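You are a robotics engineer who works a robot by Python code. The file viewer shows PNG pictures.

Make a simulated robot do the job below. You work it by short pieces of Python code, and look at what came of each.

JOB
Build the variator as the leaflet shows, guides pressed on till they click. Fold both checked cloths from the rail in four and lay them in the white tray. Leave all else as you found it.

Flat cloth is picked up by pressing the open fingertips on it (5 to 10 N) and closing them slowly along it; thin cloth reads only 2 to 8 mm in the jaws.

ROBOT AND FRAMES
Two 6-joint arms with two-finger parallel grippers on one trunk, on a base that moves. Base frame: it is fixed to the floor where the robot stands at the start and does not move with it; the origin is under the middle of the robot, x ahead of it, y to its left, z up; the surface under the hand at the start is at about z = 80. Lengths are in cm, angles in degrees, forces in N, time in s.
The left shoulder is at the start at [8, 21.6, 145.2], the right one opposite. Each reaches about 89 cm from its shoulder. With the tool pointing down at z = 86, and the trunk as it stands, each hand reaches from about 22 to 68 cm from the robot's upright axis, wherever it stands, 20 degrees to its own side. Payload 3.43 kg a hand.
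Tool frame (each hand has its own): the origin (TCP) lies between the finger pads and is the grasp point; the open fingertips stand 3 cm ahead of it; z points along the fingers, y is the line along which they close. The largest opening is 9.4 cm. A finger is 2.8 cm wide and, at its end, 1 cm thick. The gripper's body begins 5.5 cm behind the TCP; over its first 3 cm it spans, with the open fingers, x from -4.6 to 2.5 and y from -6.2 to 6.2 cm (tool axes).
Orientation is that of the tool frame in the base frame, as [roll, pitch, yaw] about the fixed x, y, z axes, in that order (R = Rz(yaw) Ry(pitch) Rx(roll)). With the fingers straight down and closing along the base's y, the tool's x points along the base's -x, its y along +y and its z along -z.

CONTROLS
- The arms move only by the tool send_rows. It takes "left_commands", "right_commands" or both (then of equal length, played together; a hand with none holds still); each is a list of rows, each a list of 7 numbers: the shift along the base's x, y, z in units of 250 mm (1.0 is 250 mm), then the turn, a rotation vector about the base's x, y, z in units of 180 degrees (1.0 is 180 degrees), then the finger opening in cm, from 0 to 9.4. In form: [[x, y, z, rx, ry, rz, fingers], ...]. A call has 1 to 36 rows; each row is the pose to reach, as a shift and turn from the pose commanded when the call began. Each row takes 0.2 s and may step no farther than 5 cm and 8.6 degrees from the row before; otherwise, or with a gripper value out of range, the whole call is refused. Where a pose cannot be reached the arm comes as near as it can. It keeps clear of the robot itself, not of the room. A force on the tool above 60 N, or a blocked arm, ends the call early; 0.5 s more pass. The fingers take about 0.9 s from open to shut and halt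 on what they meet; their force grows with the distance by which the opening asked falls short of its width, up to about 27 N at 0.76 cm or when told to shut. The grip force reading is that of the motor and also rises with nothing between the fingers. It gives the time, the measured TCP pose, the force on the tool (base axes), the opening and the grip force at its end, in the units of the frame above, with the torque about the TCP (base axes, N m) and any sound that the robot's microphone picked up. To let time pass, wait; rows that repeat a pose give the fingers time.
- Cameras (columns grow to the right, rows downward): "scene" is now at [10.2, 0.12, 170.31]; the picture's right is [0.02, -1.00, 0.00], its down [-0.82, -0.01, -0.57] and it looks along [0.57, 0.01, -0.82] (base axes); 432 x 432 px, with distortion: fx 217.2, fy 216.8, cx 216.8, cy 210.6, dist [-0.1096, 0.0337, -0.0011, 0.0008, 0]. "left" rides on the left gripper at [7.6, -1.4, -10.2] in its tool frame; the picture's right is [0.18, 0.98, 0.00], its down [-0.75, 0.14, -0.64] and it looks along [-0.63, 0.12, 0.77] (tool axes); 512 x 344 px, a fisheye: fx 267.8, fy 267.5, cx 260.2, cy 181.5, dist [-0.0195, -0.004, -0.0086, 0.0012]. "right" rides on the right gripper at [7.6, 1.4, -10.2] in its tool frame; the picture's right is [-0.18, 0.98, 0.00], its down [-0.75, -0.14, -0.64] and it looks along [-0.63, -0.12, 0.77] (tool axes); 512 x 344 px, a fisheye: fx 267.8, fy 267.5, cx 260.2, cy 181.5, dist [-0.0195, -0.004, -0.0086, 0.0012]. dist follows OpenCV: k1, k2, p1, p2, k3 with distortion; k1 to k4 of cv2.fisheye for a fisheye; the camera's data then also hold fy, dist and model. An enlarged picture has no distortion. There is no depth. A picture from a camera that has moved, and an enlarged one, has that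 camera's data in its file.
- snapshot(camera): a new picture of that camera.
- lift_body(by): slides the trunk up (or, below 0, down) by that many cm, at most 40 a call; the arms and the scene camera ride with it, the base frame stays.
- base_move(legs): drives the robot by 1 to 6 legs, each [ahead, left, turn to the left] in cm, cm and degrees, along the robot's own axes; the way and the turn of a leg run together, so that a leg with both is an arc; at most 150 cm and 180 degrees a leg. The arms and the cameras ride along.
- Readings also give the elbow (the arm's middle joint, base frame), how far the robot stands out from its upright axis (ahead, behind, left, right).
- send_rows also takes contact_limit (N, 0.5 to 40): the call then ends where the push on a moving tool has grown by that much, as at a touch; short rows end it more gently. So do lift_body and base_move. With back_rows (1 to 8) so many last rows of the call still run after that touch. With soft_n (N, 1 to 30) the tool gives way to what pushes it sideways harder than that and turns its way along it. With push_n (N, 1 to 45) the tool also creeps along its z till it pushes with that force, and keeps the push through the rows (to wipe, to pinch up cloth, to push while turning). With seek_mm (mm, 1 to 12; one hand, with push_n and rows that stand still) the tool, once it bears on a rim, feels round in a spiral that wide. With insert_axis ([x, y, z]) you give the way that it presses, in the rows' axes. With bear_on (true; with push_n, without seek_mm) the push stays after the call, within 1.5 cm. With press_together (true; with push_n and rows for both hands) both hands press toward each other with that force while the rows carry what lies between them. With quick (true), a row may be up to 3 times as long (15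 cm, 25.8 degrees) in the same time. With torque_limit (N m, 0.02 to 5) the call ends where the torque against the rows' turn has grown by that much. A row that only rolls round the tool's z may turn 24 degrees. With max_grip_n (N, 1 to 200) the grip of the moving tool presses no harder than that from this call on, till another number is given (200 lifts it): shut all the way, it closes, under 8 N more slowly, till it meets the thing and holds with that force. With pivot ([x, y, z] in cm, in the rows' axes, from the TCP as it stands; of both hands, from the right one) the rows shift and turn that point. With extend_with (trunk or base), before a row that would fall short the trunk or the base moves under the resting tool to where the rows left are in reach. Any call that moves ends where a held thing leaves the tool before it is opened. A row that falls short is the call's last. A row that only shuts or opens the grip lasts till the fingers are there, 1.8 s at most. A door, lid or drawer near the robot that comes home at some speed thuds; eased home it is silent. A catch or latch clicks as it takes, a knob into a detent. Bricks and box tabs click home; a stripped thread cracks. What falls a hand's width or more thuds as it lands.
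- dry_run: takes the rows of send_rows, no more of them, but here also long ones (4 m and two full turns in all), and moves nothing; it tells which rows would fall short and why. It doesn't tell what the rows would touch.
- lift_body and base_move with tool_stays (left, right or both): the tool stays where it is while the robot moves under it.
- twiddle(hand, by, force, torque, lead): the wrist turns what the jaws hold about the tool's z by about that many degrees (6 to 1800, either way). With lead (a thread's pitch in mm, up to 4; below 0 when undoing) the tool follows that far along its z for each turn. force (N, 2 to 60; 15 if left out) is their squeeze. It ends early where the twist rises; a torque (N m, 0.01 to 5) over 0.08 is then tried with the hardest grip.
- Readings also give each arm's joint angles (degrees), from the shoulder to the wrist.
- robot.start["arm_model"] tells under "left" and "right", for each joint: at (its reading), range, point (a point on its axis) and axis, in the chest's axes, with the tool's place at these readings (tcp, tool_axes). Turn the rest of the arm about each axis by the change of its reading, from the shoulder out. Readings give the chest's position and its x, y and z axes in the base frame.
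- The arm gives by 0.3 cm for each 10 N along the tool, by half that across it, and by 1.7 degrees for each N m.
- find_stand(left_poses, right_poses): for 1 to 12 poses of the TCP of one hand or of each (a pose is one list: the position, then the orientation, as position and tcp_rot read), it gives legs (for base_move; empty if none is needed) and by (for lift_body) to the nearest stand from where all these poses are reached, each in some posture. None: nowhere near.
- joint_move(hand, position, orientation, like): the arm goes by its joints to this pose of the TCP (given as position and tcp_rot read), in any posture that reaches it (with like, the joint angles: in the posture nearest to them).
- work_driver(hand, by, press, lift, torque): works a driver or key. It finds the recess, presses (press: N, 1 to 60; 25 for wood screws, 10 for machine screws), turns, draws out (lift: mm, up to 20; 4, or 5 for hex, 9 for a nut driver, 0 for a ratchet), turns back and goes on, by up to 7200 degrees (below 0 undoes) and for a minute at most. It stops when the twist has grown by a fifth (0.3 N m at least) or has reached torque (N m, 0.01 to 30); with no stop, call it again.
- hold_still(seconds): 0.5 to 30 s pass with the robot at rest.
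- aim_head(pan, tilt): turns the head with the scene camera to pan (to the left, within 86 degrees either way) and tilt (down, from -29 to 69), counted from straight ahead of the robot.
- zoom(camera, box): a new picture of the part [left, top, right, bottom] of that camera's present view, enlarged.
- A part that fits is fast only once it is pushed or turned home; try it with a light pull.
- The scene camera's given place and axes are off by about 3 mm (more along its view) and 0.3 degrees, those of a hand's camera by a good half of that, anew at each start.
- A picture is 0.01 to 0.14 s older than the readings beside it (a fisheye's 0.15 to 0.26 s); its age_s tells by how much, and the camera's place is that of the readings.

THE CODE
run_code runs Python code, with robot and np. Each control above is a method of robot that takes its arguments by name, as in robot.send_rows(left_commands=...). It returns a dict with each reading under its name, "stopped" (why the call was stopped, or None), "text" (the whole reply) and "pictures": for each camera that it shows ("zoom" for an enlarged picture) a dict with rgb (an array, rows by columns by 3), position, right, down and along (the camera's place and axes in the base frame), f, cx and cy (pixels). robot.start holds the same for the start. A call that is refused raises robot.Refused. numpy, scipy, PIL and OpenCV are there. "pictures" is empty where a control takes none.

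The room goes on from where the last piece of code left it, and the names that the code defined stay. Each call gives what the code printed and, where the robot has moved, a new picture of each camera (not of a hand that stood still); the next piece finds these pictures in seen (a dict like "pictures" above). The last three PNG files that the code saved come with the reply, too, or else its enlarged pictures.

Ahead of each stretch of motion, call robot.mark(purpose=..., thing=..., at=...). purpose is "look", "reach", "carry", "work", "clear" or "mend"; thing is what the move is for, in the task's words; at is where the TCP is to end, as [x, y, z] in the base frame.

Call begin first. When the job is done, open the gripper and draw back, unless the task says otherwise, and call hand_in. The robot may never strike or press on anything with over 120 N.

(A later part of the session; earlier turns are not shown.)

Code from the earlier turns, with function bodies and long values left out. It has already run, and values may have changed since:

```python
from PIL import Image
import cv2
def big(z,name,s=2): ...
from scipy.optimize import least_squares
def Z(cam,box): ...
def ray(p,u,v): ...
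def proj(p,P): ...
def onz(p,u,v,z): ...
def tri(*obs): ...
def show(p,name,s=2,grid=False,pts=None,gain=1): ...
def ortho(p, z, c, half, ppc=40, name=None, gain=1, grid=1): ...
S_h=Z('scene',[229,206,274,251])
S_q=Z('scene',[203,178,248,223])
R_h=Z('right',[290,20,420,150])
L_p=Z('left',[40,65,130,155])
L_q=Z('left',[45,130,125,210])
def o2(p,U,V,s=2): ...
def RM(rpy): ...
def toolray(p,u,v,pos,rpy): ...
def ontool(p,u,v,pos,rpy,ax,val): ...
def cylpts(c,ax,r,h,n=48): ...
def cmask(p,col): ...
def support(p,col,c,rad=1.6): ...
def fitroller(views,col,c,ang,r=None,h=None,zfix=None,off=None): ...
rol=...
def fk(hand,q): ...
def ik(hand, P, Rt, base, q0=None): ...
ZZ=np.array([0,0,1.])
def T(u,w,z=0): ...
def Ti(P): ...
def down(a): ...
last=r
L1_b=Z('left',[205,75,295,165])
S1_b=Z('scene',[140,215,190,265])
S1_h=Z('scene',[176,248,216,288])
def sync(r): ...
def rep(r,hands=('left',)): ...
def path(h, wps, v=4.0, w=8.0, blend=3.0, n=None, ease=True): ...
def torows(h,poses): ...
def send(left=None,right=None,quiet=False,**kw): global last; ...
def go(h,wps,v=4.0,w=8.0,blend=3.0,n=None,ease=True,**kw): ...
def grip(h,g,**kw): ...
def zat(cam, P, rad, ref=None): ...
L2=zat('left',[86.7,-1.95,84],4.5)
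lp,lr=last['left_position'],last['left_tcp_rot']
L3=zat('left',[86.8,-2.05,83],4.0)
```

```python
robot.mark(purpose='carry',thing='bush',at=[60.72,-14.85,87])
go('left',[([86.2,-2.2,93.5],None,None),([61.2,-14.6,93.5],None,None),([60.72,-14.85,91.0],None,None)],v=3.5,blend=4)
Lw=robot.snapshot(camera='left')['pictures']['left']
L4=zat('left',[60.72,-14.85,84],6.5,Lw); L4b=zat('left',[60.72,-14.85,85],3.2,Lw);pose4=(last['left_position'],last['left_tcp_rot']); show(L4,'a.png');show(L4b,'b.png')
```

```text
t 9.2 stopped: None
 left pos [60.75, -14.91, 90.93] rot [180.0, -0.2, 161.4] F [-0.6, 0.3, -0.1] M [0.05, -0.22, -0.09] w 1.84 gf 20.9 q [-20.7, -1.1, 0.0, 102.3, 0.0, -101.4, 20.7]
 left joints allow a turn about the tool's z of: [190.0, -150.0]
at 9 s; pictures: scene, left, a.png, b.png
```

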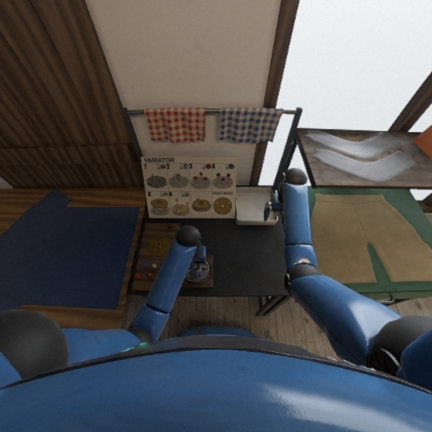

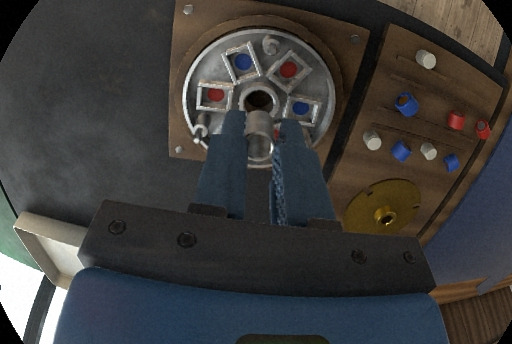

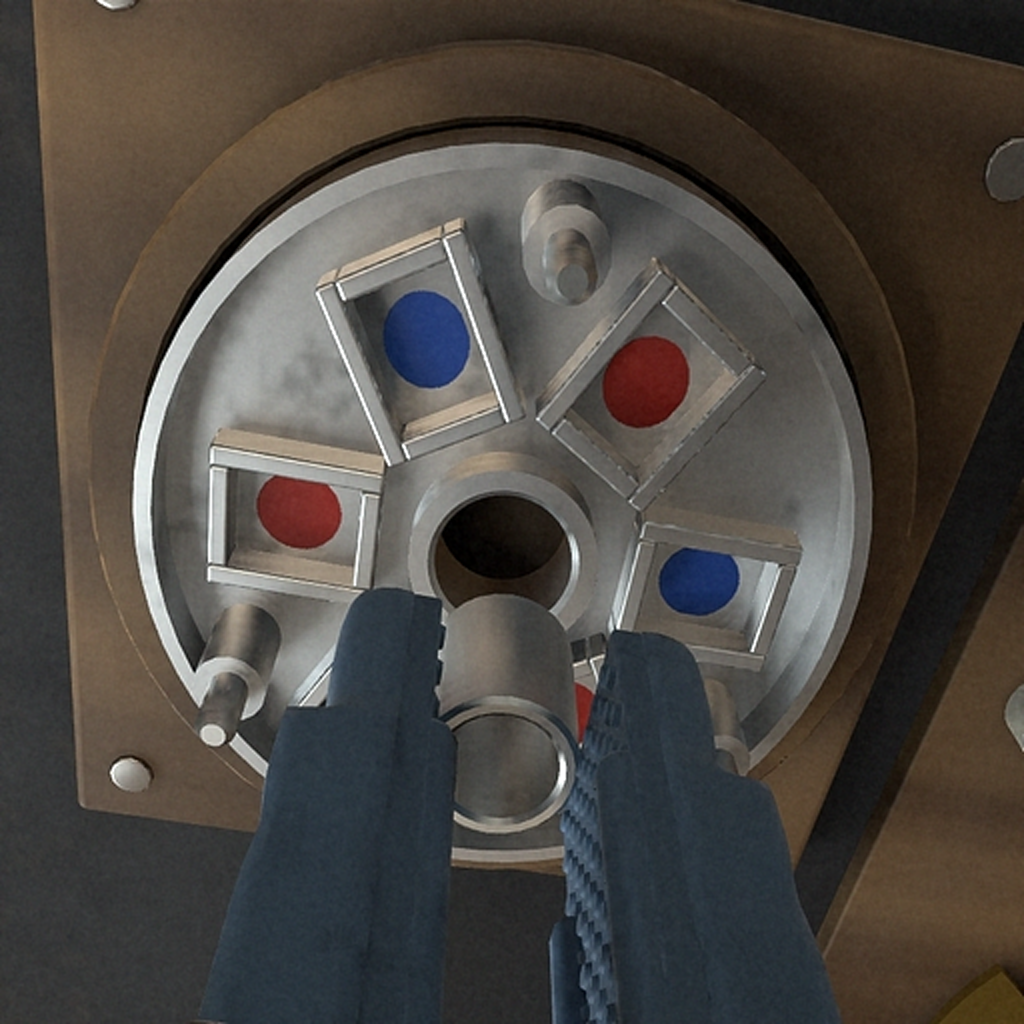

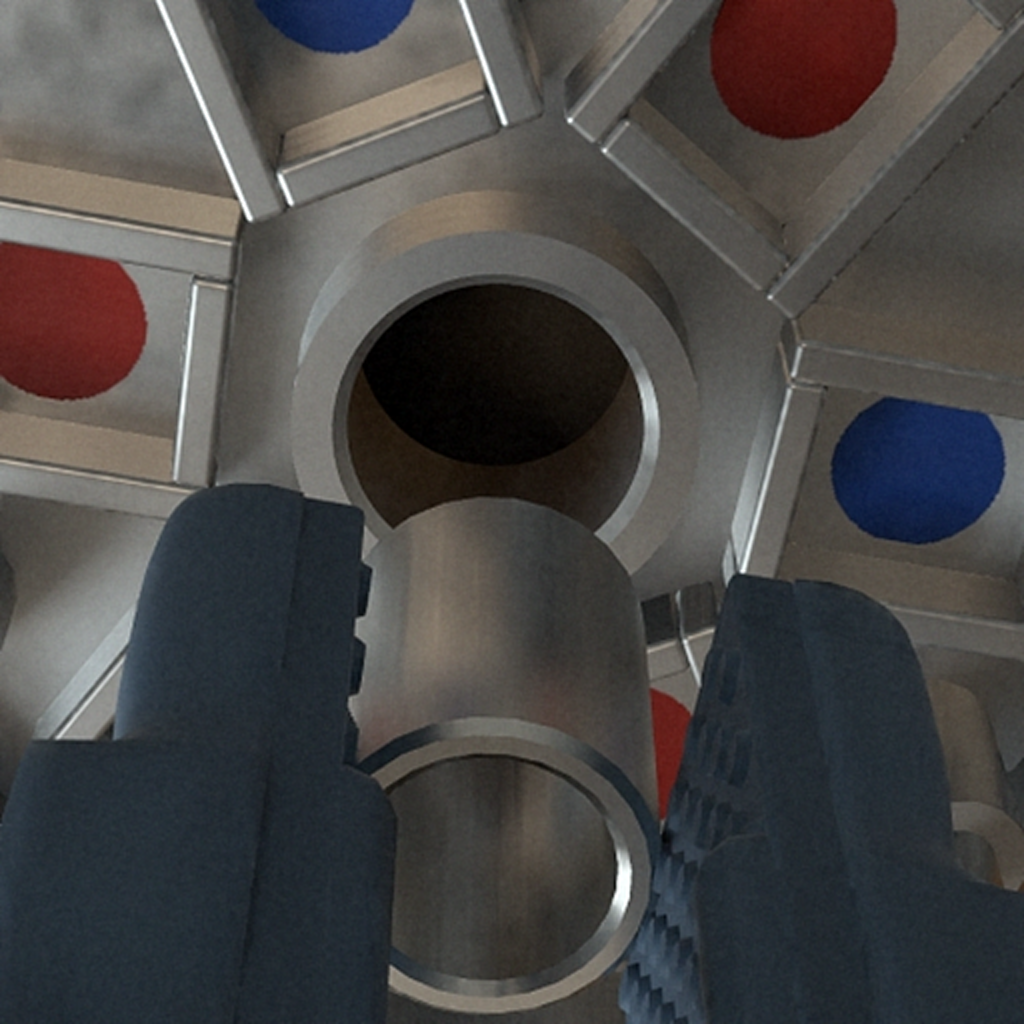

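```python
# housing model: centre cx,cy, phi (direction of pocket 0 = near blue); pockets k at phi+60k; pins at phi-30+120k
def hp(x,kind,k,a=0,b=0):
    cx,cy,phi,zt,zd,rd,r0,r1,hw,rp,zp,zh=x[:12]
    if kind=='hub': return np.array([cx,cy,zh])
    ang=np.radians(phi+60*k if kind!='pin' else phi-30+120*k);e=np.array([np.cos(ang),np.sin(ang),0]);t=np.array([-e[1],e[0],0]);c=np.array([cx,cy,0])
    if kind=='dot': return c+e*rd+ZZ*zd
    if kind=='pin': return c+e*rp+ZZ*zp
    return c+e*(r1 if a else r0)+t*hw*b+ZZ*zt
# k: 0 blue near, 1 red right, 2 blue far right, 3 red far, 4 blue left, 5 red near left
obs={'L4':(L4,[('dot',0,0,0,427,339),('dot',5,0,0,646,382),('dot',1,0,0,299,510),('dot',4,0,0,699,579),('pin',0,0,0,572,279),('pin',1,0,0,213,735),('hub',0,0,0,504,563),
 ('c',0,1,1,318,291),('c',0,1,-1,465,229),('c',0,0,-1,523,415),('c',0,0,1,390,464),('c',5,1,1,662,271),('c',5,1,-1,765,374),('c',5,0,-1,637,508),('c',5,0,1,537,418),
 ('c',1,1,-1,209,447),('c',1,0,-1,383,475),('c',1,0,1,372,591),('c',1,1,1,207,581),('c',4,0,1,641,527),('c',4,1,1,800,555),('c',4,1,-1,761,668)]),
'R':(R_h,[('dot',0,0,0,350,452),('dot',5,0,0,533,481),('dot',4,0,0,549,660),('dot',1,0,0,206,610),('dot',2,0,0,244,770),('pin',0,0,0,563,388),('pin',1,0,0,161,801),('hub',0,0,0,393,645),
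 ('c',0,1,1,276,414),('c',0,1,-1,416,358),('c',0,0,-1,436,517),('c',0,0,1,312,564),('c',5,1,-1,652,465),('c',5,0,-1,523,592),('c',1,1,-1,153,556),('c',1,0,-1,302,573),('c',1,0,1,273,692),('c',1,1,1,129,675),('c',4,1,1,658,623),('c',4,1,-1,608,738),('c',4,0,-1,475,723),('c',2,1,1,238,864)]),
'S':(S_h,[('dot',0,0,0,450,526),('dot',5,0,0,321,488),('dot',4,0,0,286,375),('dot',1,0,0,542,449),('dot',2,0,0,504,339),('dot',3,0,0,378,302),('pin',0,0,0,385,505),('pin',1,0,0,613,314),('pin',2,0,0,294,226),('hub',0,0,0,417,398)])}
def resH(x):
    out=[]
    for i,(n,(p,ol)) in enumerate(obs.items()):
        off=np.zeros(3) if i==0 else x[12+3*(i-1):15+3*(i-1)]
        for kind,k,a,b,U_,V_ in ol:
            P=hp(x,kind,k,a,b)+off;sc=np.linalg.norm(P-p['position'])/p['f']
            out+=list((proj(p,P)-np.array(o2(p,U_,V_)[1:]))*sc)
    return np.r_[out,x[12:]*0.1]
x0=[60.7,-14.85,-168.5,83.55,82.8,3.2,1.9,4.5,1.0,4.55,86,83.6]+[0]*6
sH=least_squares(resH,x0);print(sH.x,np.std(sH.fun),np.abs(sH.fun).max());HX=sH.x[:12].copy()
for z in (1.8,2.0,2.2):
    a=ontool(*o2(L4b,500,716),*pose4,2,z);b=ontool(*o2(L4b,490,1011),*pose4,2,z);print(z,(a+b)/2,np.linalg.norm(a-b))
for z in (4.9,5.14,5.4): print(ontool(*o2(L4b,497,497),*pose4,2,z))
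for z in (HX[11],):
    a=onz(*o2(L4b,333,430),z);b=onz(*o2(L4b,660,430),z);print((a+b)/2,np.linalg.norm(a-b));a=onz(*o2(L4b,347,430),z);b=onz(*o2(L4b,645,430),z);print((a+b)/2,np.linalg.norm(a-b))
print(tri(o2(L4,231,689),o2(R_h,146,768)),tri(o2(L4,566,254),o2(R_h,526,372)))
```

```text
[  60.58  -14.95 -168.21   83.45   82.73    3.2     1.95    4.43    1.      4.52   85.87   83.4     0.03    0.01    0.4     0.14    0.18    0.28] 0.040949394375266214 0.20149137072337325
1.8 [ 0.09 -0.07  1.8 ] 1.8873399757375293
2.0 [-0.03 -0.05  2.  ] 1.9186566461147958
2.2 [-0.16 -0.02  2.2 ] 1.9499733164920658
[ 0.81 -0.2   4.9 ]
[ 0.7  -0.18  5.14]
[ 0.58 -0.16  5.4 ]
[ 60.59 -14.94  83.4 ] 2.329055024699714
[ 60.59 -14.94  83.4 ] 2.122501894024182
(array([ 61.63, -19.35,  84.47]), [0.057, 0.057]) (array([ 56.27, -13.58,  85.05]), [0.066, 0.066])
at 9 s; pictures: none, as the robot has not moved
```

```python
go('left',[([60.49,-14.86,89.3],None,None),([60.49,-14.86,86.3],None,None)],v=0.8,blend=0.5,contact_limit=7)
L5=zat('left',[60.6,-14.9,84],4.5); pose5=(last['left_position'],last['left_tcp_rot']); show(L5,'a.png')
```

```text
t 11.7 stopped: stopped in row 7 (left hand): the force on the tool changed by as much as was asked; the commanded pose now lies on the row's line, as far along as the tool got
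 left pos [60.54, -14.91, 87.14] rot [180.0, -0.2, 161.4] F [-1.5, 1.7, 2.0] M [-0.04, -0.14, -0.01] w 1.84 gf 20.9 q [-20.8, -1.5, 0.0, 95.9, 0.1, -94.6, 20.8]
 left joints allow a turn about the tool's z of: [190.0, -150.0]
 stopped in row 7 (left hand): the force on the tool changed by as much as was asked; the commanded pose now lies on the row's line, as far along as the tool got
at 12 s; pictures: scene, left, a.png
```

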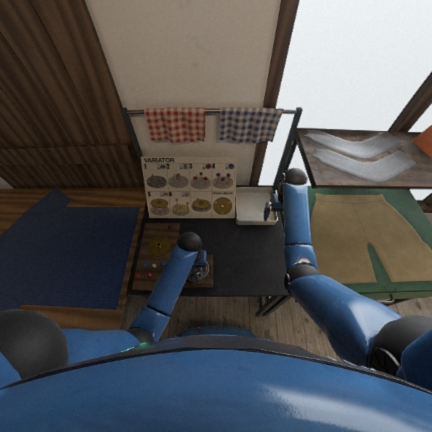

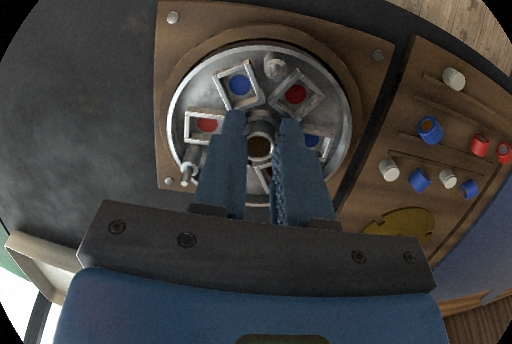

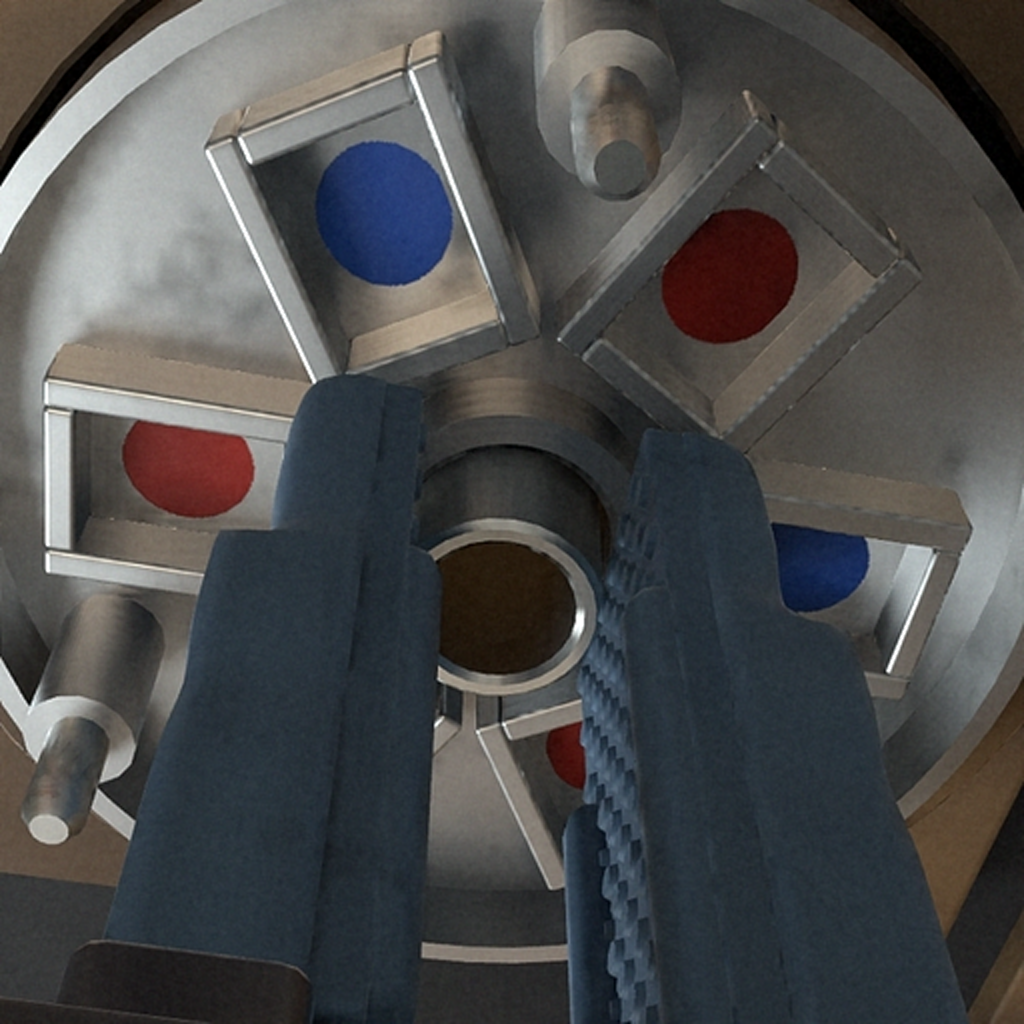

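```python
Lw=robot.snapshot(camera='left')['pictures']['left']
L5r=zat('left',[64.5,3,82],8,Lw); show(L5r,'a.png')
obs['L5']=(L5,[('dot',0,0,0,384,213),('dot',5,0,0,730,276),('pin',0,0,0,620,167),('pin',1,0,0,48,826),
('c',0,1,1,207,150),('c',0,1,-1,440,55),('c',0,0,-1,538,335),('c',5,1,1,764,122),('c',5,1,-1,920,277),('c',5,0,1,559,343),('c',1,1,-1,45,378),('c',1,1,1,47,571),('c',4,1,1,970,530),('c',4,1,-1,905,698),('c',3,0,-1,477,735),('c',3,1,-1,550,889)])
def resH(x):
    out=[]
    for n,(p,ol) in obs.items():
        off={'R':x[12:15],'S':x[15:18]}.get(n,np.zeros(3))
        for kind,k,a,b,U_,V_ in ol:
            P=hp(x,kind,k,a,b)+off;sc=np.linalg.norm(P-p['position'])/p['f']
            out+=list((proj(p,P)-np.array(o2(p,U_,V_)[1:]))*sc)
    return np.r_[out,x[12:]*0.1]
sH=least_squares(resH,sH.x);print(sH.x,np.std(sH.fun),np.abs(sH.fun).max());HX=sH.x[:12].copy()
for z in (84.4,84.7,85): 
    a,b=onz(*o2(L5,25,735),z),onz(*o2(L5,137,742),z);print('post',z,(a+b)/2,np.linalg.norm(a-b),hp(HX,'pin',1))
    a,b=onz(*o2(L5,537,100),z),onz(*o2(L5,680,110),z);print('post',z,(a+b)/2,np.linalg.norm(a-b),hp(HX,'pin',0))
zt=HX[3]
print('pocket inner',np.linalg.norm(onz(*o2(L5,250,166),zt)-onz(*o2(L5,415,98),zt)),np.linalg.norm(onz(*o2(L5,415,98),zt)-onz(*o2(L5,500,322),zt)))
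```

```text
[  60.05  -14.87 -168.23   84.87   84.17    2.99    1.81    4.1     0.93    4.21   87.13   84.77   -0.16   -0.62    0.77   -1.45    0.73    2.52] 0.06123288357802119 0.252767782824554
post 84.4 [ 61.96 -19.57  84.4 ] 1.1428229078690981 [ 60.9  -19.    87.13]
post 84.4 [ 56.56 -13.57  84.4 ] 1.1221020508778785 [ 56.04 -13.56  87.13]
post 84.7 [ 61.75 -19.44  84.7 ] 1.116490582802988 [ 60.9  -19.    87.13]
post 84.7 [ 56.47 -13.58  84.7 ] 1.0962471649129506 [ 56.04 -13.56  87.13]
post 85 [ 61.54 -19.31  85.  ] 1.090158257736882 [ 60.9  -19.    87.13]
post 85 [ 56.39 -13.58  85.  ] 1.070392278948026 [ 56.04 -13.56  87.13]
pocket inner 1.3817454373958842 1.8484358316584177
at 12 s; pictures: a.png
```

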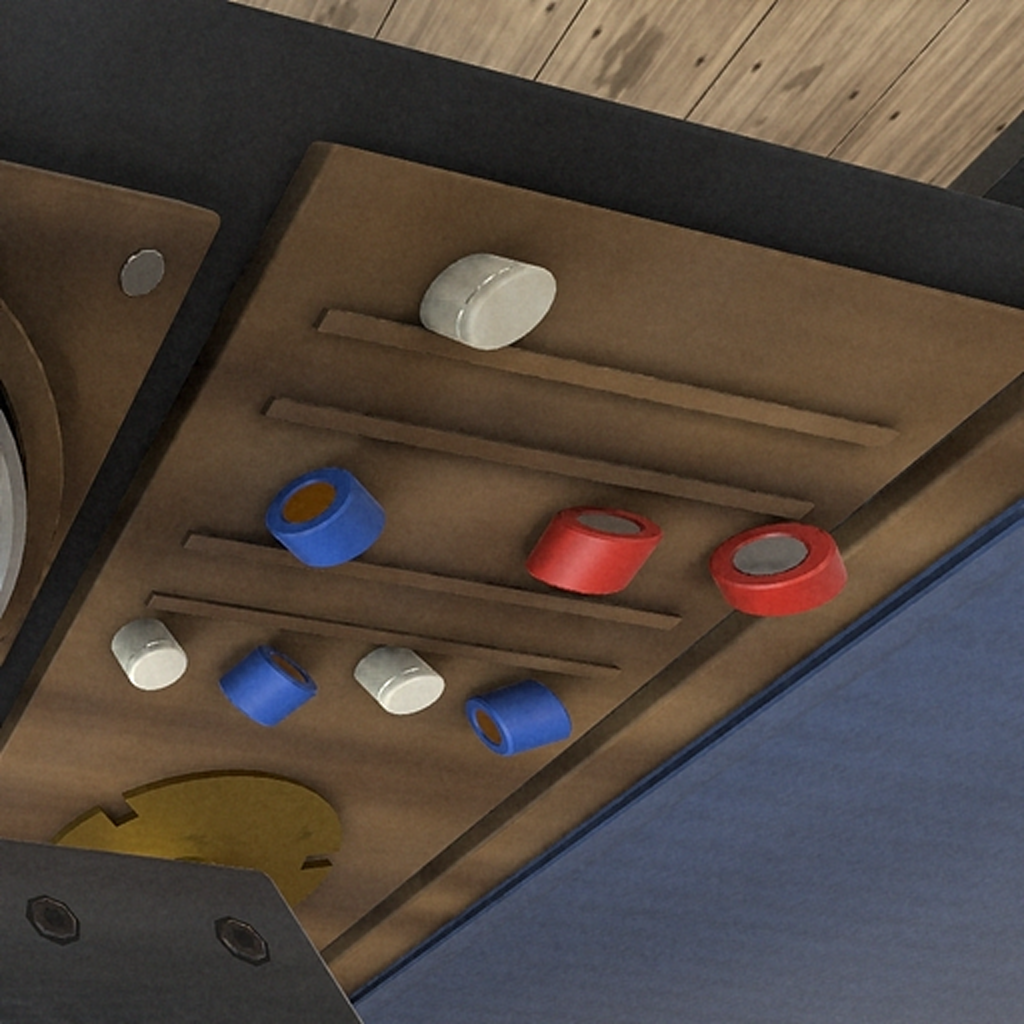

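```python
o5=obs.pop('L5')
sH=least_squares(resH,x0);HX=sH.x[:12].copy();print(HX)
def fitH(p,ol,fz=True):
    def res(y):
        x=HX.copy();x[:3]=y[:3];out=[]
        for kind,k,a,b,U_,V_ in ol:
            P=hp(x,kind,k,a,b)+ZZ*y[3]*fz;sc=np.linalg.norm(P-p['position'])/p['f']
            out+=list((proj(p,P)-np.array(o2(p,U_,V_)[1:]))*sc)
        return out
    s=least_squares(res,[*HX[:3],0]);return s.x,np.std(s.fun)
print(fitH(*o5),fitH(*o5,False),fitH(*obs['L4']))
print(L5['position'],L4['position'],L5['age_s'],L4['age_s'])
zt=HX[3]
print('pocket inner',np.linalg.norm(onz(*o2(L5,250,166),zt)-onz(*o2(L5,415,98),zt)),np.linalg.norm(onz(*o2(L5,415,98),zt)-onz(*o2(L5,500,322),zt)))
def cmask(p,col):
    im=cv2.resize(p['rgb'],None,fx=2,fy=2,interpolation=cv2.INTER_CUBIC).astype(float)+1
    im=cv2.GaussianBlur(im,(0,0),1.2)
    r,g,b=im[...,0],im[...,1],im[...,2]
    if col=='r': m=(r>1.75*g)&(r>1.6*b)&(r>35)&(g<1.22*b)
    elif col=='b': m=(b>1.35*r)&(b>1.15*g)&(b>25)
    elif col=='w': m=(b>0.7*r)&(r>75)&(r>b)
    return m.astype(np.uint8)
for k,(col,c,a) in rol.items():
    print(k,fitroller([L_p,L5r],col,c,a))
    print('  ',fitroller([L5r],col,c,a,zfix=81.87))
print(fitroller([L1_b,L_q],'r',[85,-8.6,81.9],-20),fitroller([L1_b],'r',[85,-8.6,81.9],-20,zfix=81.87))
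Image.fromarray(cmask(L1_b,'r')*255).save('b.png')
```

```text
[  60.58  -14.95 -168.21   83.45   82.73    3.2     1.95    4.43    1.      4.52   85.87   83.4 ]
(array([  60.7 ,  -14.98, -168.31,    0.39]), np.float64(0.02490356483265819)) (array([  60.87,  -15.  , -168.32,    0.  ]), np.float64(0.07966404225471543)) (array([  60.59,  -14.95, -168.28,   -0.01]), np.float64(0.042643414890327885))
[ 52.85 -13.84  97.42] [ 53.05 -13.83 101.21] 0.187 0.209
pocket inner 1.537877017112073 2.0573015160240975
r1 (array([65.33,  8.88, 82.01]), np.float64(51.4934745160113), np.float64(0.7830084447832649), np.float64(1.051231490838701), np.float64(0.394217364396687))
   (array([65.32,  9.02, 82.05]), np.float64(45.563319159898214), np.float64(0.7809219687717531), np.float64(1.2493682163385487), np.float64(0.11624102309767319))
r2 (array([64.13,  4.05, 82.33]), np.float64(-21.387225462440284), np.float64(-0.4649915676166904), np.float64(1.651287489811048), np.float64(0.3223926326998916))
   (array([64.35,  4.46, 79.88]), np.float64(-4.238812654784829), np.float64(0.7418156051215401), np.float64(1.3509157931597022), np.float64(0.12299796532380605))
b1 (array([62.43, -2.23, 81.93]), np.float64(46.12759674850737), np.float64(0.8867434190884114), np.float64(1.2294712131775671), np.float64(0.04934658787188716))
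   (array([62.46, -2.18, 81.38]), np.float64(45.087833728526284), np.float64(0.8975775956747777), np.float64(1.2944377065603725), np.float64(0.01870389518414365))
b2 (array([67.46, -2.01, 81.87]), np.float64(-35.41422575394641), np.float64(0.8603664041941209), np.float64(1.3163556988401914), np.float64(0.030460118839429184))
   (array([67.44, -2.02, 82.5 ]), np.float64(-34.22226066995952), np.float64(0.8494241428185164), np.float64(1.3240205687425948), np.float64(0.024749974411311895))
b3 (array([69.69,  5.24, 81.83]), np.float64(-67.9385498679209), np.float64(0.8612597943917618), np.float64(1.330308208411044), np.float64(0.03312075060536406))
   (array([69.61,  5.18, 81.79]), np.float64(-69.4070308466965), np.float64(0.8709825181548965), np.float64(1.3000232204868911), np.float64(0.01234777584840301))
(array([84.39, -8.57, 82.99]), np.float64(-15.609272334702318), np.float64(-0.17951941140635622), np.float64(1.6764334498156384), np.float64(0.22209325538297092)) (array([84.84, -8.74, 84.96]), np.float64(-37.39924999141736), np.float64(0.7235655284724727), np.float64(1.0960375290077393), np.float64(0.07851338986848669))
at 12 s; pictures: b.png
```

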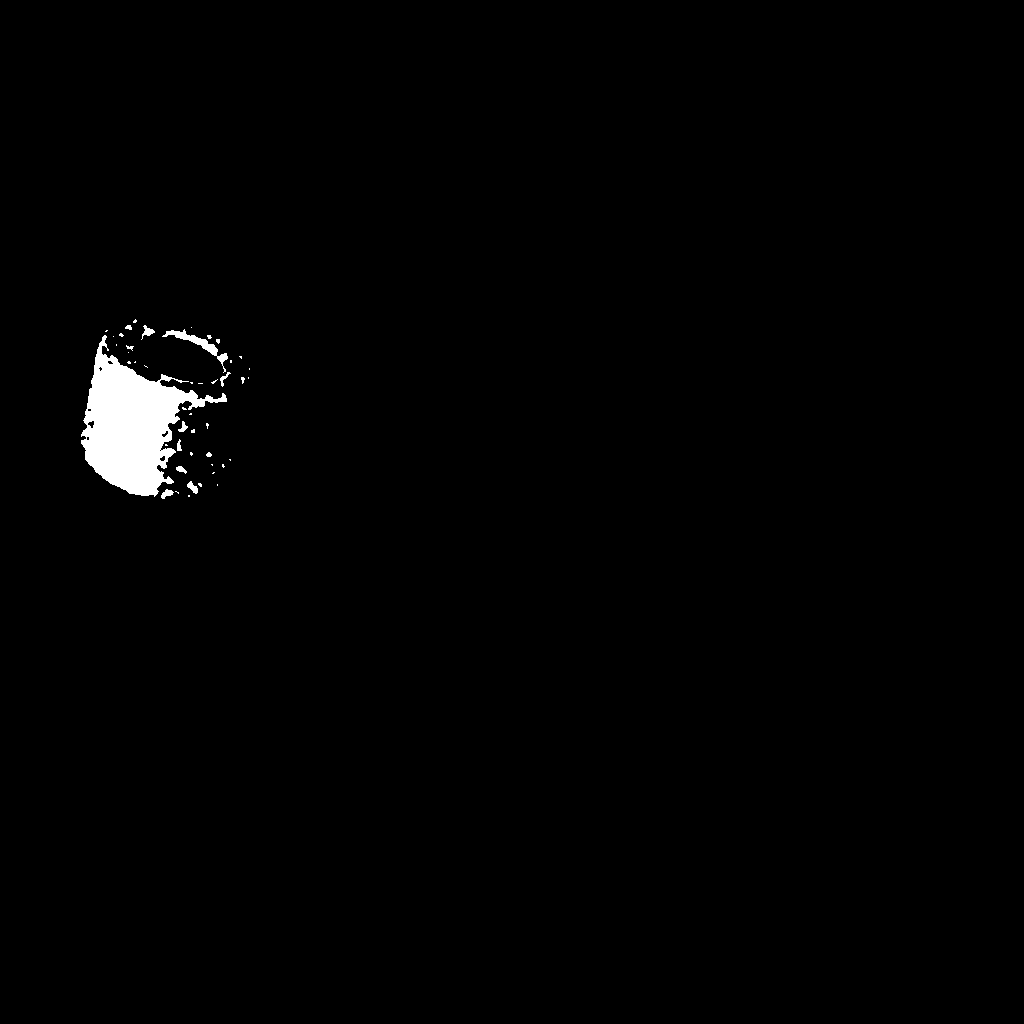

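```python
L6=zat('left',[60.6,-14.9,84],4.5); print(L6['position'],L6['f'],L6['cx'],L6['cy'],L5['f'],L5['cx'],L5['cy'])
pts=[hp(HX,'c',k,a,b) for k in range(6) for a in (0,1) for b in (-1,1)]+[hp(HX,'dot',k) for k in range(6)]+[hp(HX,'pin',k) for k in range(3)]
show(L6,'a.png',pts=pts,gain=1.3)
S2_h=zat('scene',[60.6,-14.9,84],9); show(S2_h,'b.png',pts=pts,gain=1.5); show(S1_h,'c.png',pts=pts,gain=1.5)
```

```text
[ 52.85 -13.84  97.42] 789.7 254.2 406.5 789.7 254.2 406.5
at 12 s; pictures: a.png, b.png, c.png
```

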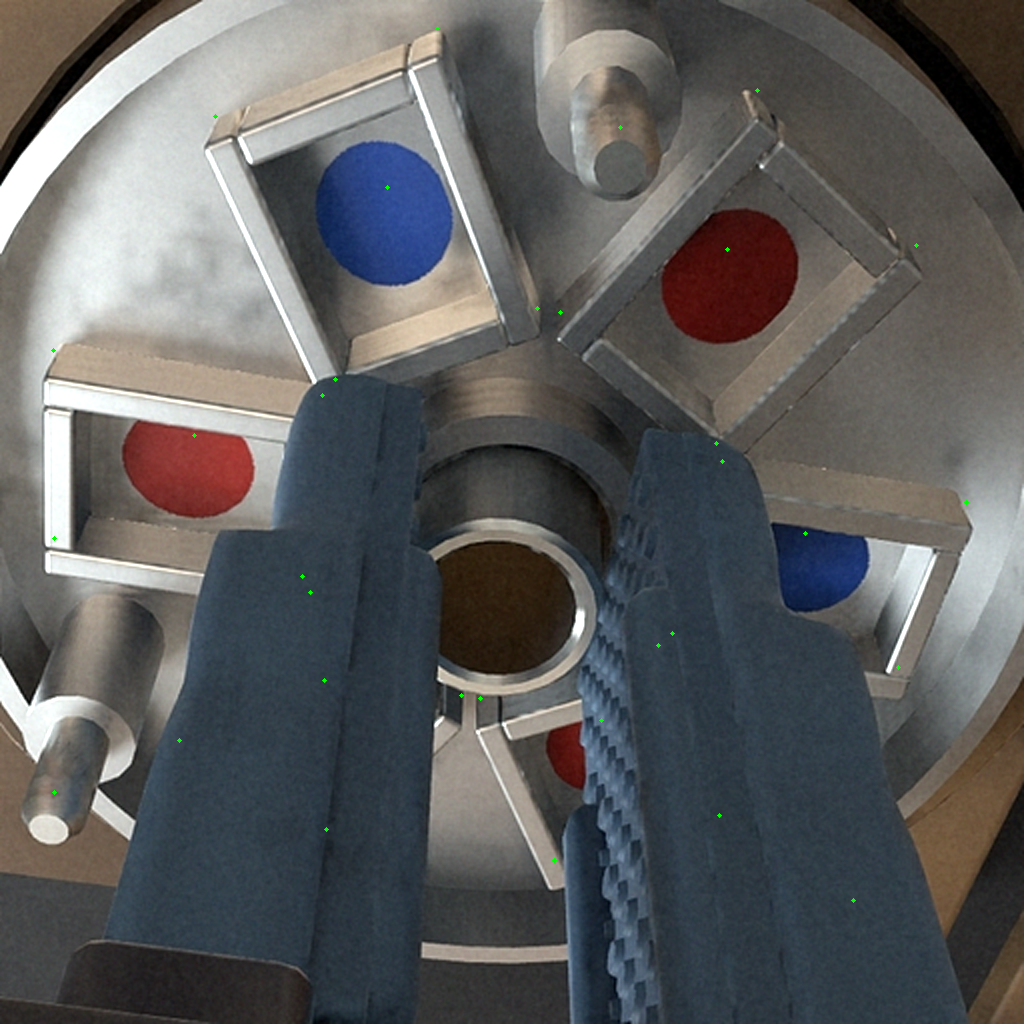

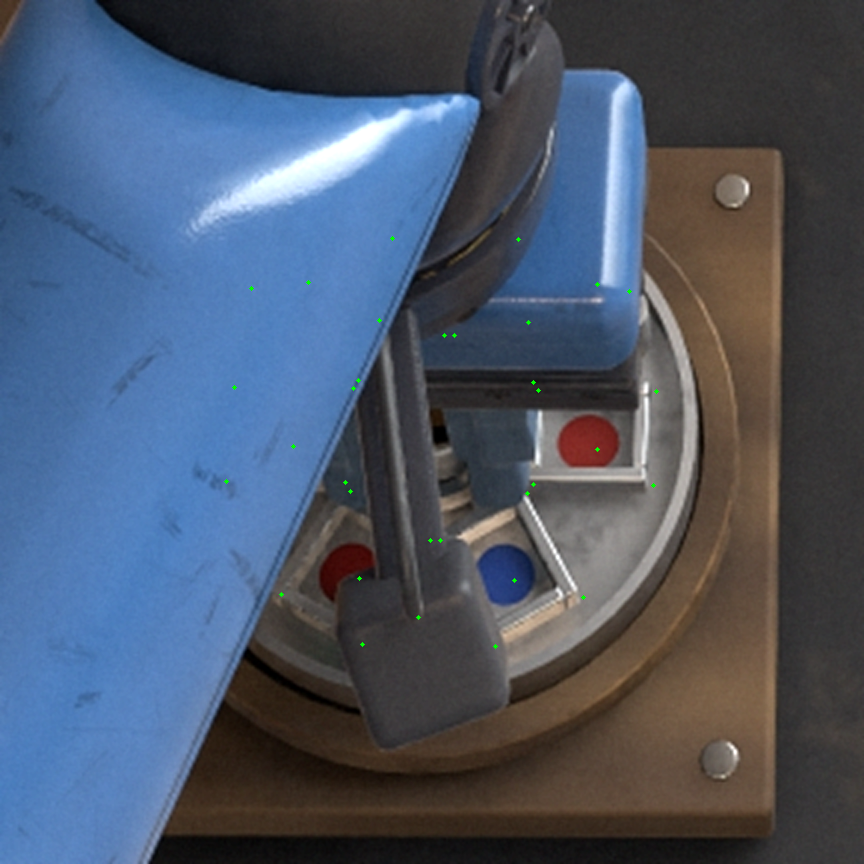

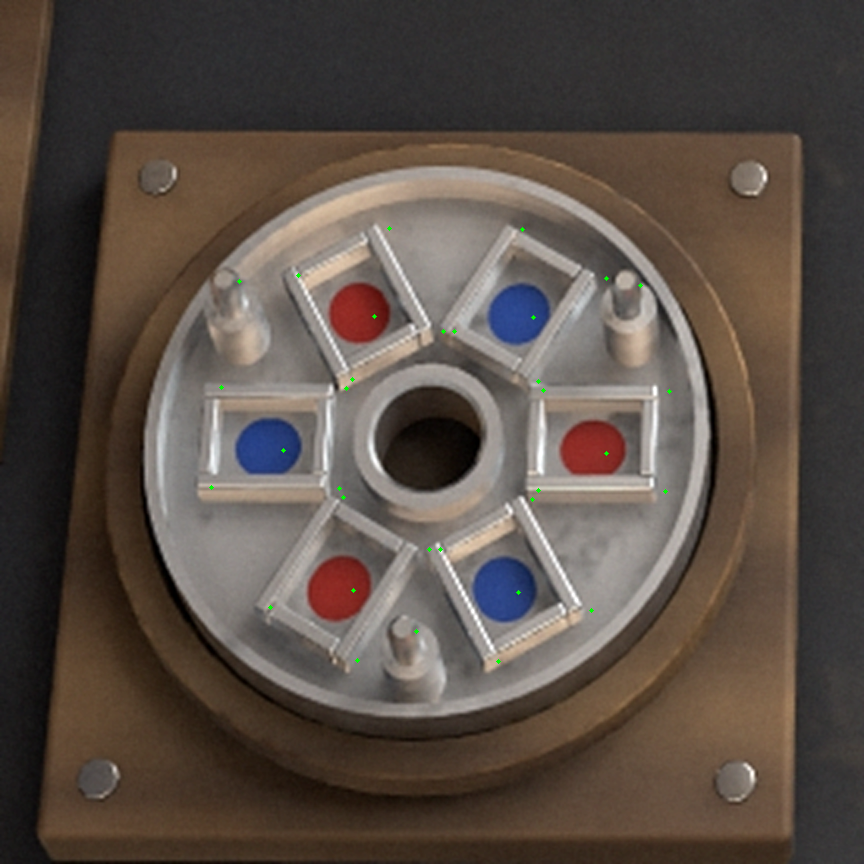

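```python
Psc=onz(*o2(L4,131,772),82.0);print(Psc,onz(*o2(S_h,704,302),82),onz(*o2(S1_h,749,178),82),onz(*o2(S2_h,731,189),82))
print('screw NL',onz(*o2(L5r,142,272),82),onz(*o2(S_h,100,573),82),onz(*o2(R_h,865,281),82))
L7=zat('left',[60.6,-14.9,84],8.5);show(L7,'a.png',pts=[Psc],gain=1.3)
print(onz(*o2(S1_h,592,449),82.73),onz(*o2(S2_h,588,441),82.73),onz(*o2(S1_h,504,589),82.73),onz(*o2(S2_h,504,574),82.73))
```

```text
[ 64.25 -22.51  82.  ] [ 64.61 -22.48  82.  ] [ 64.53 -22.41  82.  ] [ 64.57 -22.4   82.  ]
screw NL [56.73 -7.21 82.  ] [56.71 -7.08 82.  ] [56.8  -7.21 82.  ]
[ 59.74 -17.74  82.73] [ 59.81 -17.85  82.73] [ 57.58 -15.36  82.73] [ 57.63 -15.44  82.73]
at 12 s; pictures: a.png
```

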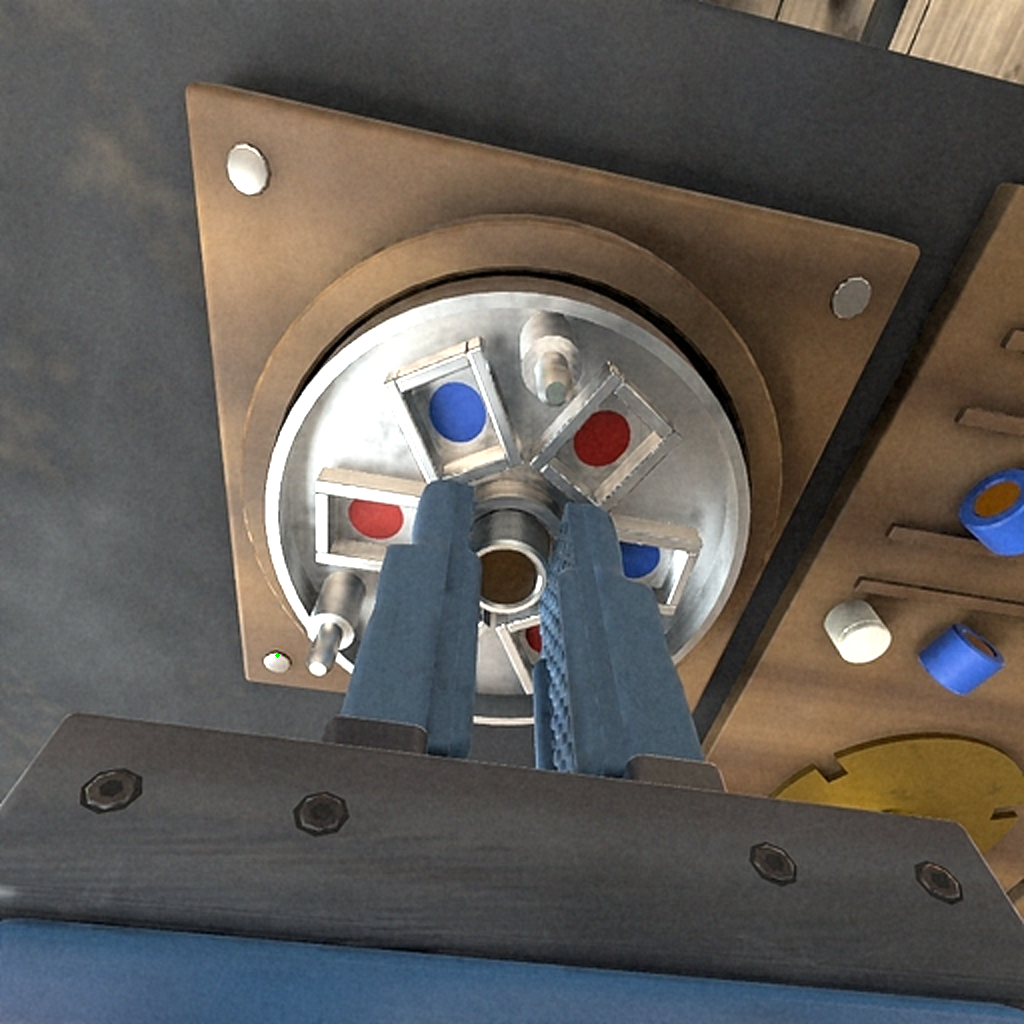

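```python
obs['L5']=o5
obs['S1']=(S1_h,[('dot',0,0,0,504,589),('dot',5,0,0,339,587),('dot',4,0,0,268,447),('dot',1,0,0,592,451),('dot',2,0,0,519,313),('dot',3,0,0,359,313),('pin',0,0,0,402,626),('pin',1,0,0,625,277),('pin',2,0,0,225,275),('hub',0,0,0,428,436)])
def resH(x):
    out=[]
    for n,(p,ol) in obs.items():
        off={'R':x[12:15],'S':x[15:18],'L4':x[18:21],'S1':x[21:24]}.get(n,np.zeros(3))
        for kind,k,a,b,U_,V_ in ol:
            P=hp(x,kind,k,a,b)+off;sc=np.linalg.norm(P-p['position'])/p['f']
            out+=list((proj(p,P)-np.array(o2(p,U_,V_)[1:]))*sc)
    return np.r_[out,x[12:18]*0.15,x[18:21]*0.01,x[21:24]*.15]
sH=least_squares(resH,x0+[0]*6);print(sH.x,np.std(sH.fun));HX=sH.x[:12].copy()
for z in (84.7,85,85.3): 
    a,b=onz(*o2(L5,25,735),z),onz(*o2(L5,137,742),z);print('post',z,(a+b)/2,np.linalg.norm(a-b),hp(HX,'pin',1))
    a,b=onz(*o2(L5,537,100),z),onz(*o2(L5,680,110),z);print('post',z,(a+b)/2,np.linalg.norm(a-b),hp(HX,'pin',0))
zt=HX[3]
print('pocket inner',np.linalg.norm(onz(*o2(L5,250,166),zt)-onz(*o2(L5,415,98),zt)),np.linalg.norm(onz(*o2(L5,415,98),zt)-onz(*o2(L5,500,322),zt)))
for p,U_,V_ in [(L1_b,120,440),(L1_b,220,470),(L1_b,230,370),(L1_b,300,440),(L1_b,270,400),(L5r,570,560),(L5r,520,600),(L5r,800,595)]: print(p['rgb'][V_//2-1:V_//2+2,U_//2-1:U_//2+2].mean((0,1)))
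def cmask(p,col):
    im=cv2.resize(p['rgb'],None,fx=2,fy=2,interpolation=cv2.INTER_CUBIC).astype(float)+1
    im=cv2.GaussianBlur(im,(0,0),1.2)
    r,g,b=im[...,0],im[...,1],im[...,2]
    if col=='r': m=((r-g)>0.42*r)&(r>30)&((g-b)<0.11*r)
    elif col=='b': m=(b>1.35*r)&(b>1.15*g)&(b>25)
    elif col=='w': m=(b>0.7*r)&(r>75)&(r>b)
    return m.astype(np.uint8)
Image.fromarray(np.hstack([cmask(L1_b,'r')[200:700,:500],cmask(L5r,'r')[300:800,450:950]])*255).save('b.png')
for k,(col,c,a) in list(rol.items())[:2]:
    print(k,fitroller([L_p,L5r],col,c,a))
print(fitroller([L1_b,L_q],'r',[85,-8.6,81.9],-20),fitroller([L1_b],'r',[85,-8.6,81.9],-20,zfix=81.87))
```

```text
[  60.69  -14.97 -168.21   83.87   83.12    3.19    1.95    4.43    1.01    4.51   86.28   83.8    -0.09    0.03    0.02   -0.05    0.23    0.02
   -0.12    0.02   -0.39   -0.1     0.27    0.01] 0.035796628610083765
post 84.7 [ 61.75 -19.44  84.7 ] 1.116490582802988 [ 61.61 -19.38  86.28]
post 84.7 [ 56.47 -13.58  84.7 ] 1.0962471649129506 [ 56.41 -13.57  86.28]
post 85 [ 61.54 -19.31  85.  ] 1.090158257736882 [ 61.61 -19.38  86.28]
post 85 [ 56.39 -13.58  85.  ] 1.070392278948026 [ 56.41 -13.57  86.28]
post 85.3 [ 61.33 -19.18  85.3 ] 1.063825932670774 [ 61.61 -19.38  86.28]
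post 85.3 [ 56.3  -13.59  85.3 ] 1.0445373929830966 [ 56.41 -13.57  86.28]
pocket inner 1.4925318350589862 1.9966408060036105
[176.67  89.78  85.56]
[96.78 31.56 24.22]
[89.   29.22 22.56]
[78.78 58.33 38.33]
[58.   40.33 25.44]
[197.44  90.11  83.67]
[88.   66.11 48.78]
[182.22  53.56  44.33]
r1 (array([65.42,  8.97, 81.85]), np.float64(42.68133586391363), np.float64(0.878904106447358), np.float64(1.3024117564994842), np.float64(0.050099035537006745))
r2 (array([64.22,  4.29, 81.87]), np.float64(-1.1679690346741811), np.float64(0.854223913508646), np.float64(1.3262225764305722), np.float64(0.05155542712418188))
(array([84.7 , -8.46, 82.11]), np.float64(-27.015399240092574), np.float64(0.8581164288809191), np.float64(1.3659157798599828), np.float64(0.035437602051156994)) (array([84.83, -8.5 , 80.5 ]), np.float64(-25.738626771282572), np.float64(0.8697139807910272), np.float64(1.362994576932778), np.float64(0.012069502800037376))
at 12 s; pictures: b.png
```

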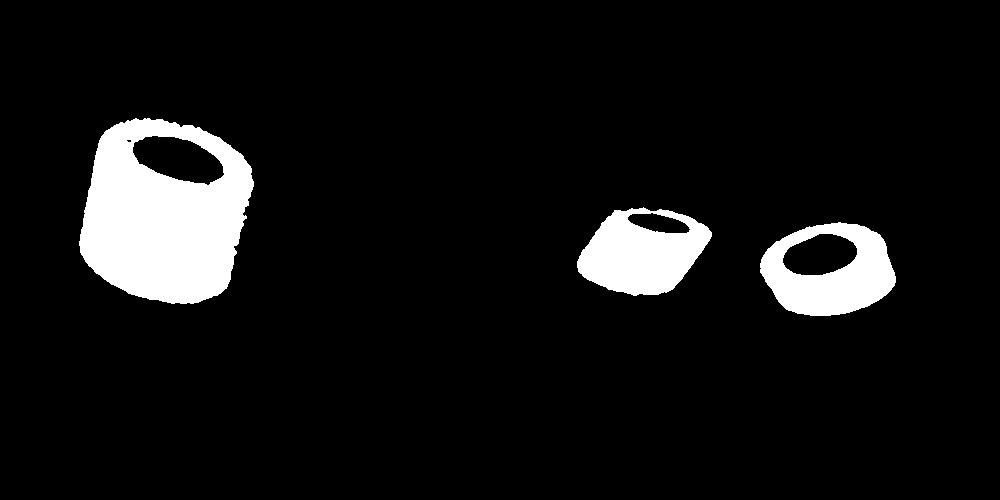

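```python
import time
robot.mark(purpose='clear',thing='bush',at=[60.54,-14.91,91])
grip('left',2.7,quiet=True)
robot.mark(purpose='reach',thing='red roller',at=[84.83,-8.5,84.5])
go('left',[([60.54,-14.91,92],None,None),([84.0,-8.7,91.5],down(-26),None),([84.83,-8.5,87],None,None)],v=3.5,blend=2.5)
A=zat('left',[84.83,-8.5,82.5],3.0)
time.sleep(0.6)
B=zat('left',[84.83,-8.5,82.5],3.0)
print(A['position'],B['position'])
for p in (A,B): print(fitroller([p],'r',[84.83,-8.5,81.9],-26,zfix=81.87))
show(B,'a.png')
```

```text
t 15.1 stopped: None
 left pos [84.9, -8.51, 86.97] rot [-180.0, 0.0, 154.2] F [-1.0, 0.7, 1.6] M [-0.11, -0.32, -0.07] w 2.64 gf 0.0 q [1.6, 33.1, 0.0, 46.5, 0.0, -79.6, -8.8]
 left joints allow a turn about the tool's z of: [160.0, -180.0]
[77.36 -6.47 97.22] [77.36 -6.47 97.22]
(array([84.79, -8.55, 83.17]), np.float64(-25.648141695711967), np.float64(0.8683445688056253), np.float64(1.331928393716544), np.float64(0.010639696819333059))
(array([84.79, -8.55, 81.55]), np.float64(-25.460497924901706), np.float64(0.866952459328932), np.float64(1.3313239452342305), np.float64(0.011180356070103814))
at 15 s; pictures: scene, left, a.png
```

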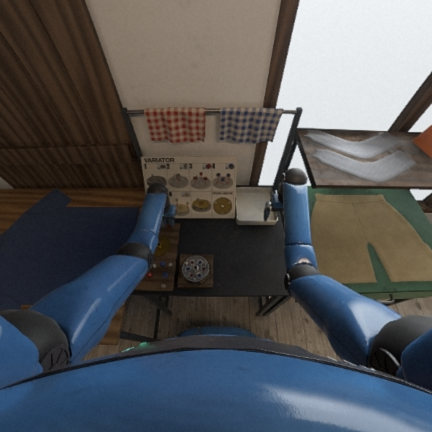

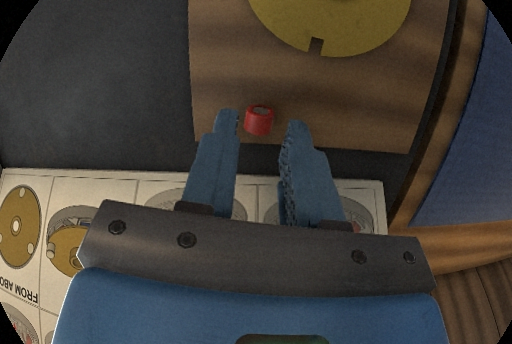

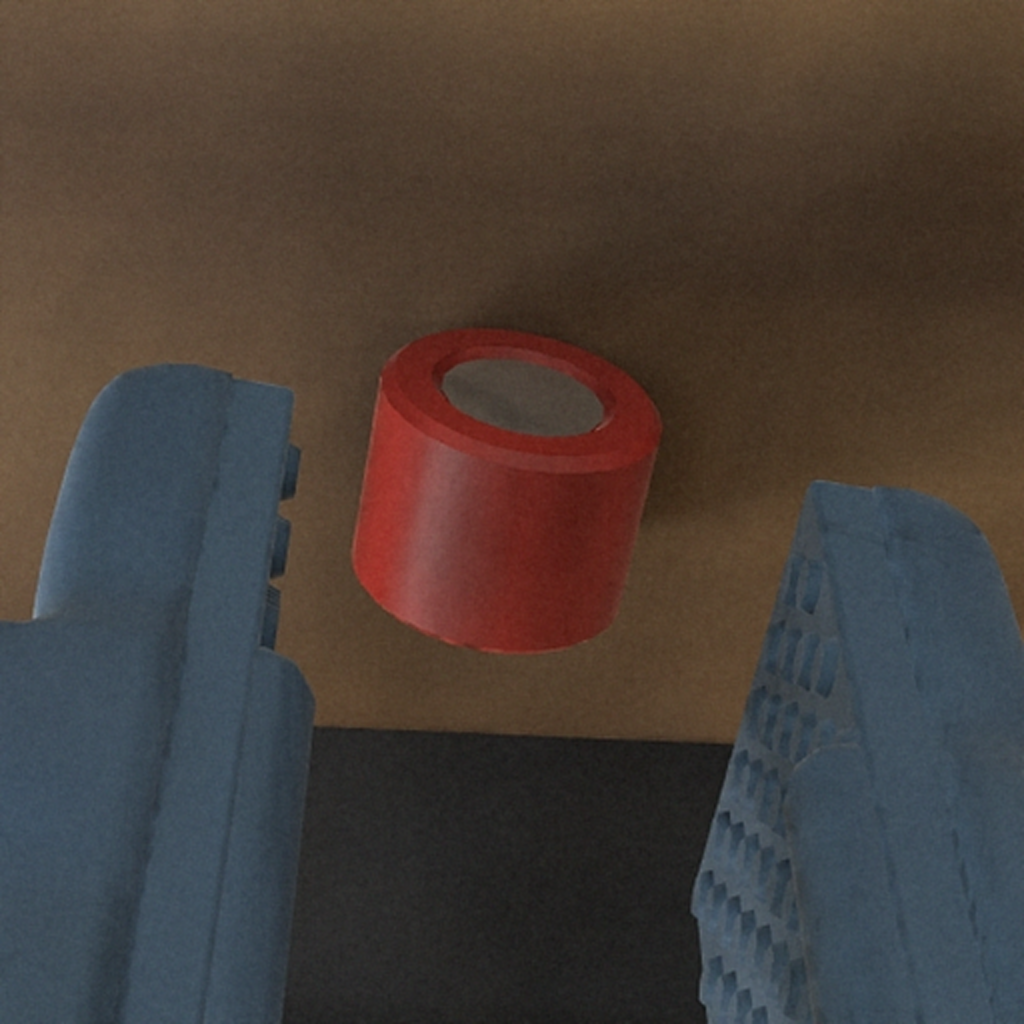

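```python
go('left',[([84.75,-8.54,84.5],down(-25.6),None)],v=1.3,quiet=True)
grip('left',1.25)
zpick=last['left_position'][2]
A=zat('left',[84.8,-8.5,82],2.6); poseA=(last['left_position'],last['left_tcp_rot']); show(A,'a.png')
```

```text
t 17.0 stopped: None
 left pos [84.74, -8.58, 84.53] rot [180.0, 0.0, 154.7] F [-0.9, 1.5, -0.4] M [-0.23, -0.17, -0.06] w 1.68 gf 15.9 q [1.4, 35.3, 0.0, 37.8, 0.0, -73.1, -8.1]
 left joints allow a turn about the tool's z of: [160.0, -180.0]
at 17 s; pictures: scene, left, a.png
```

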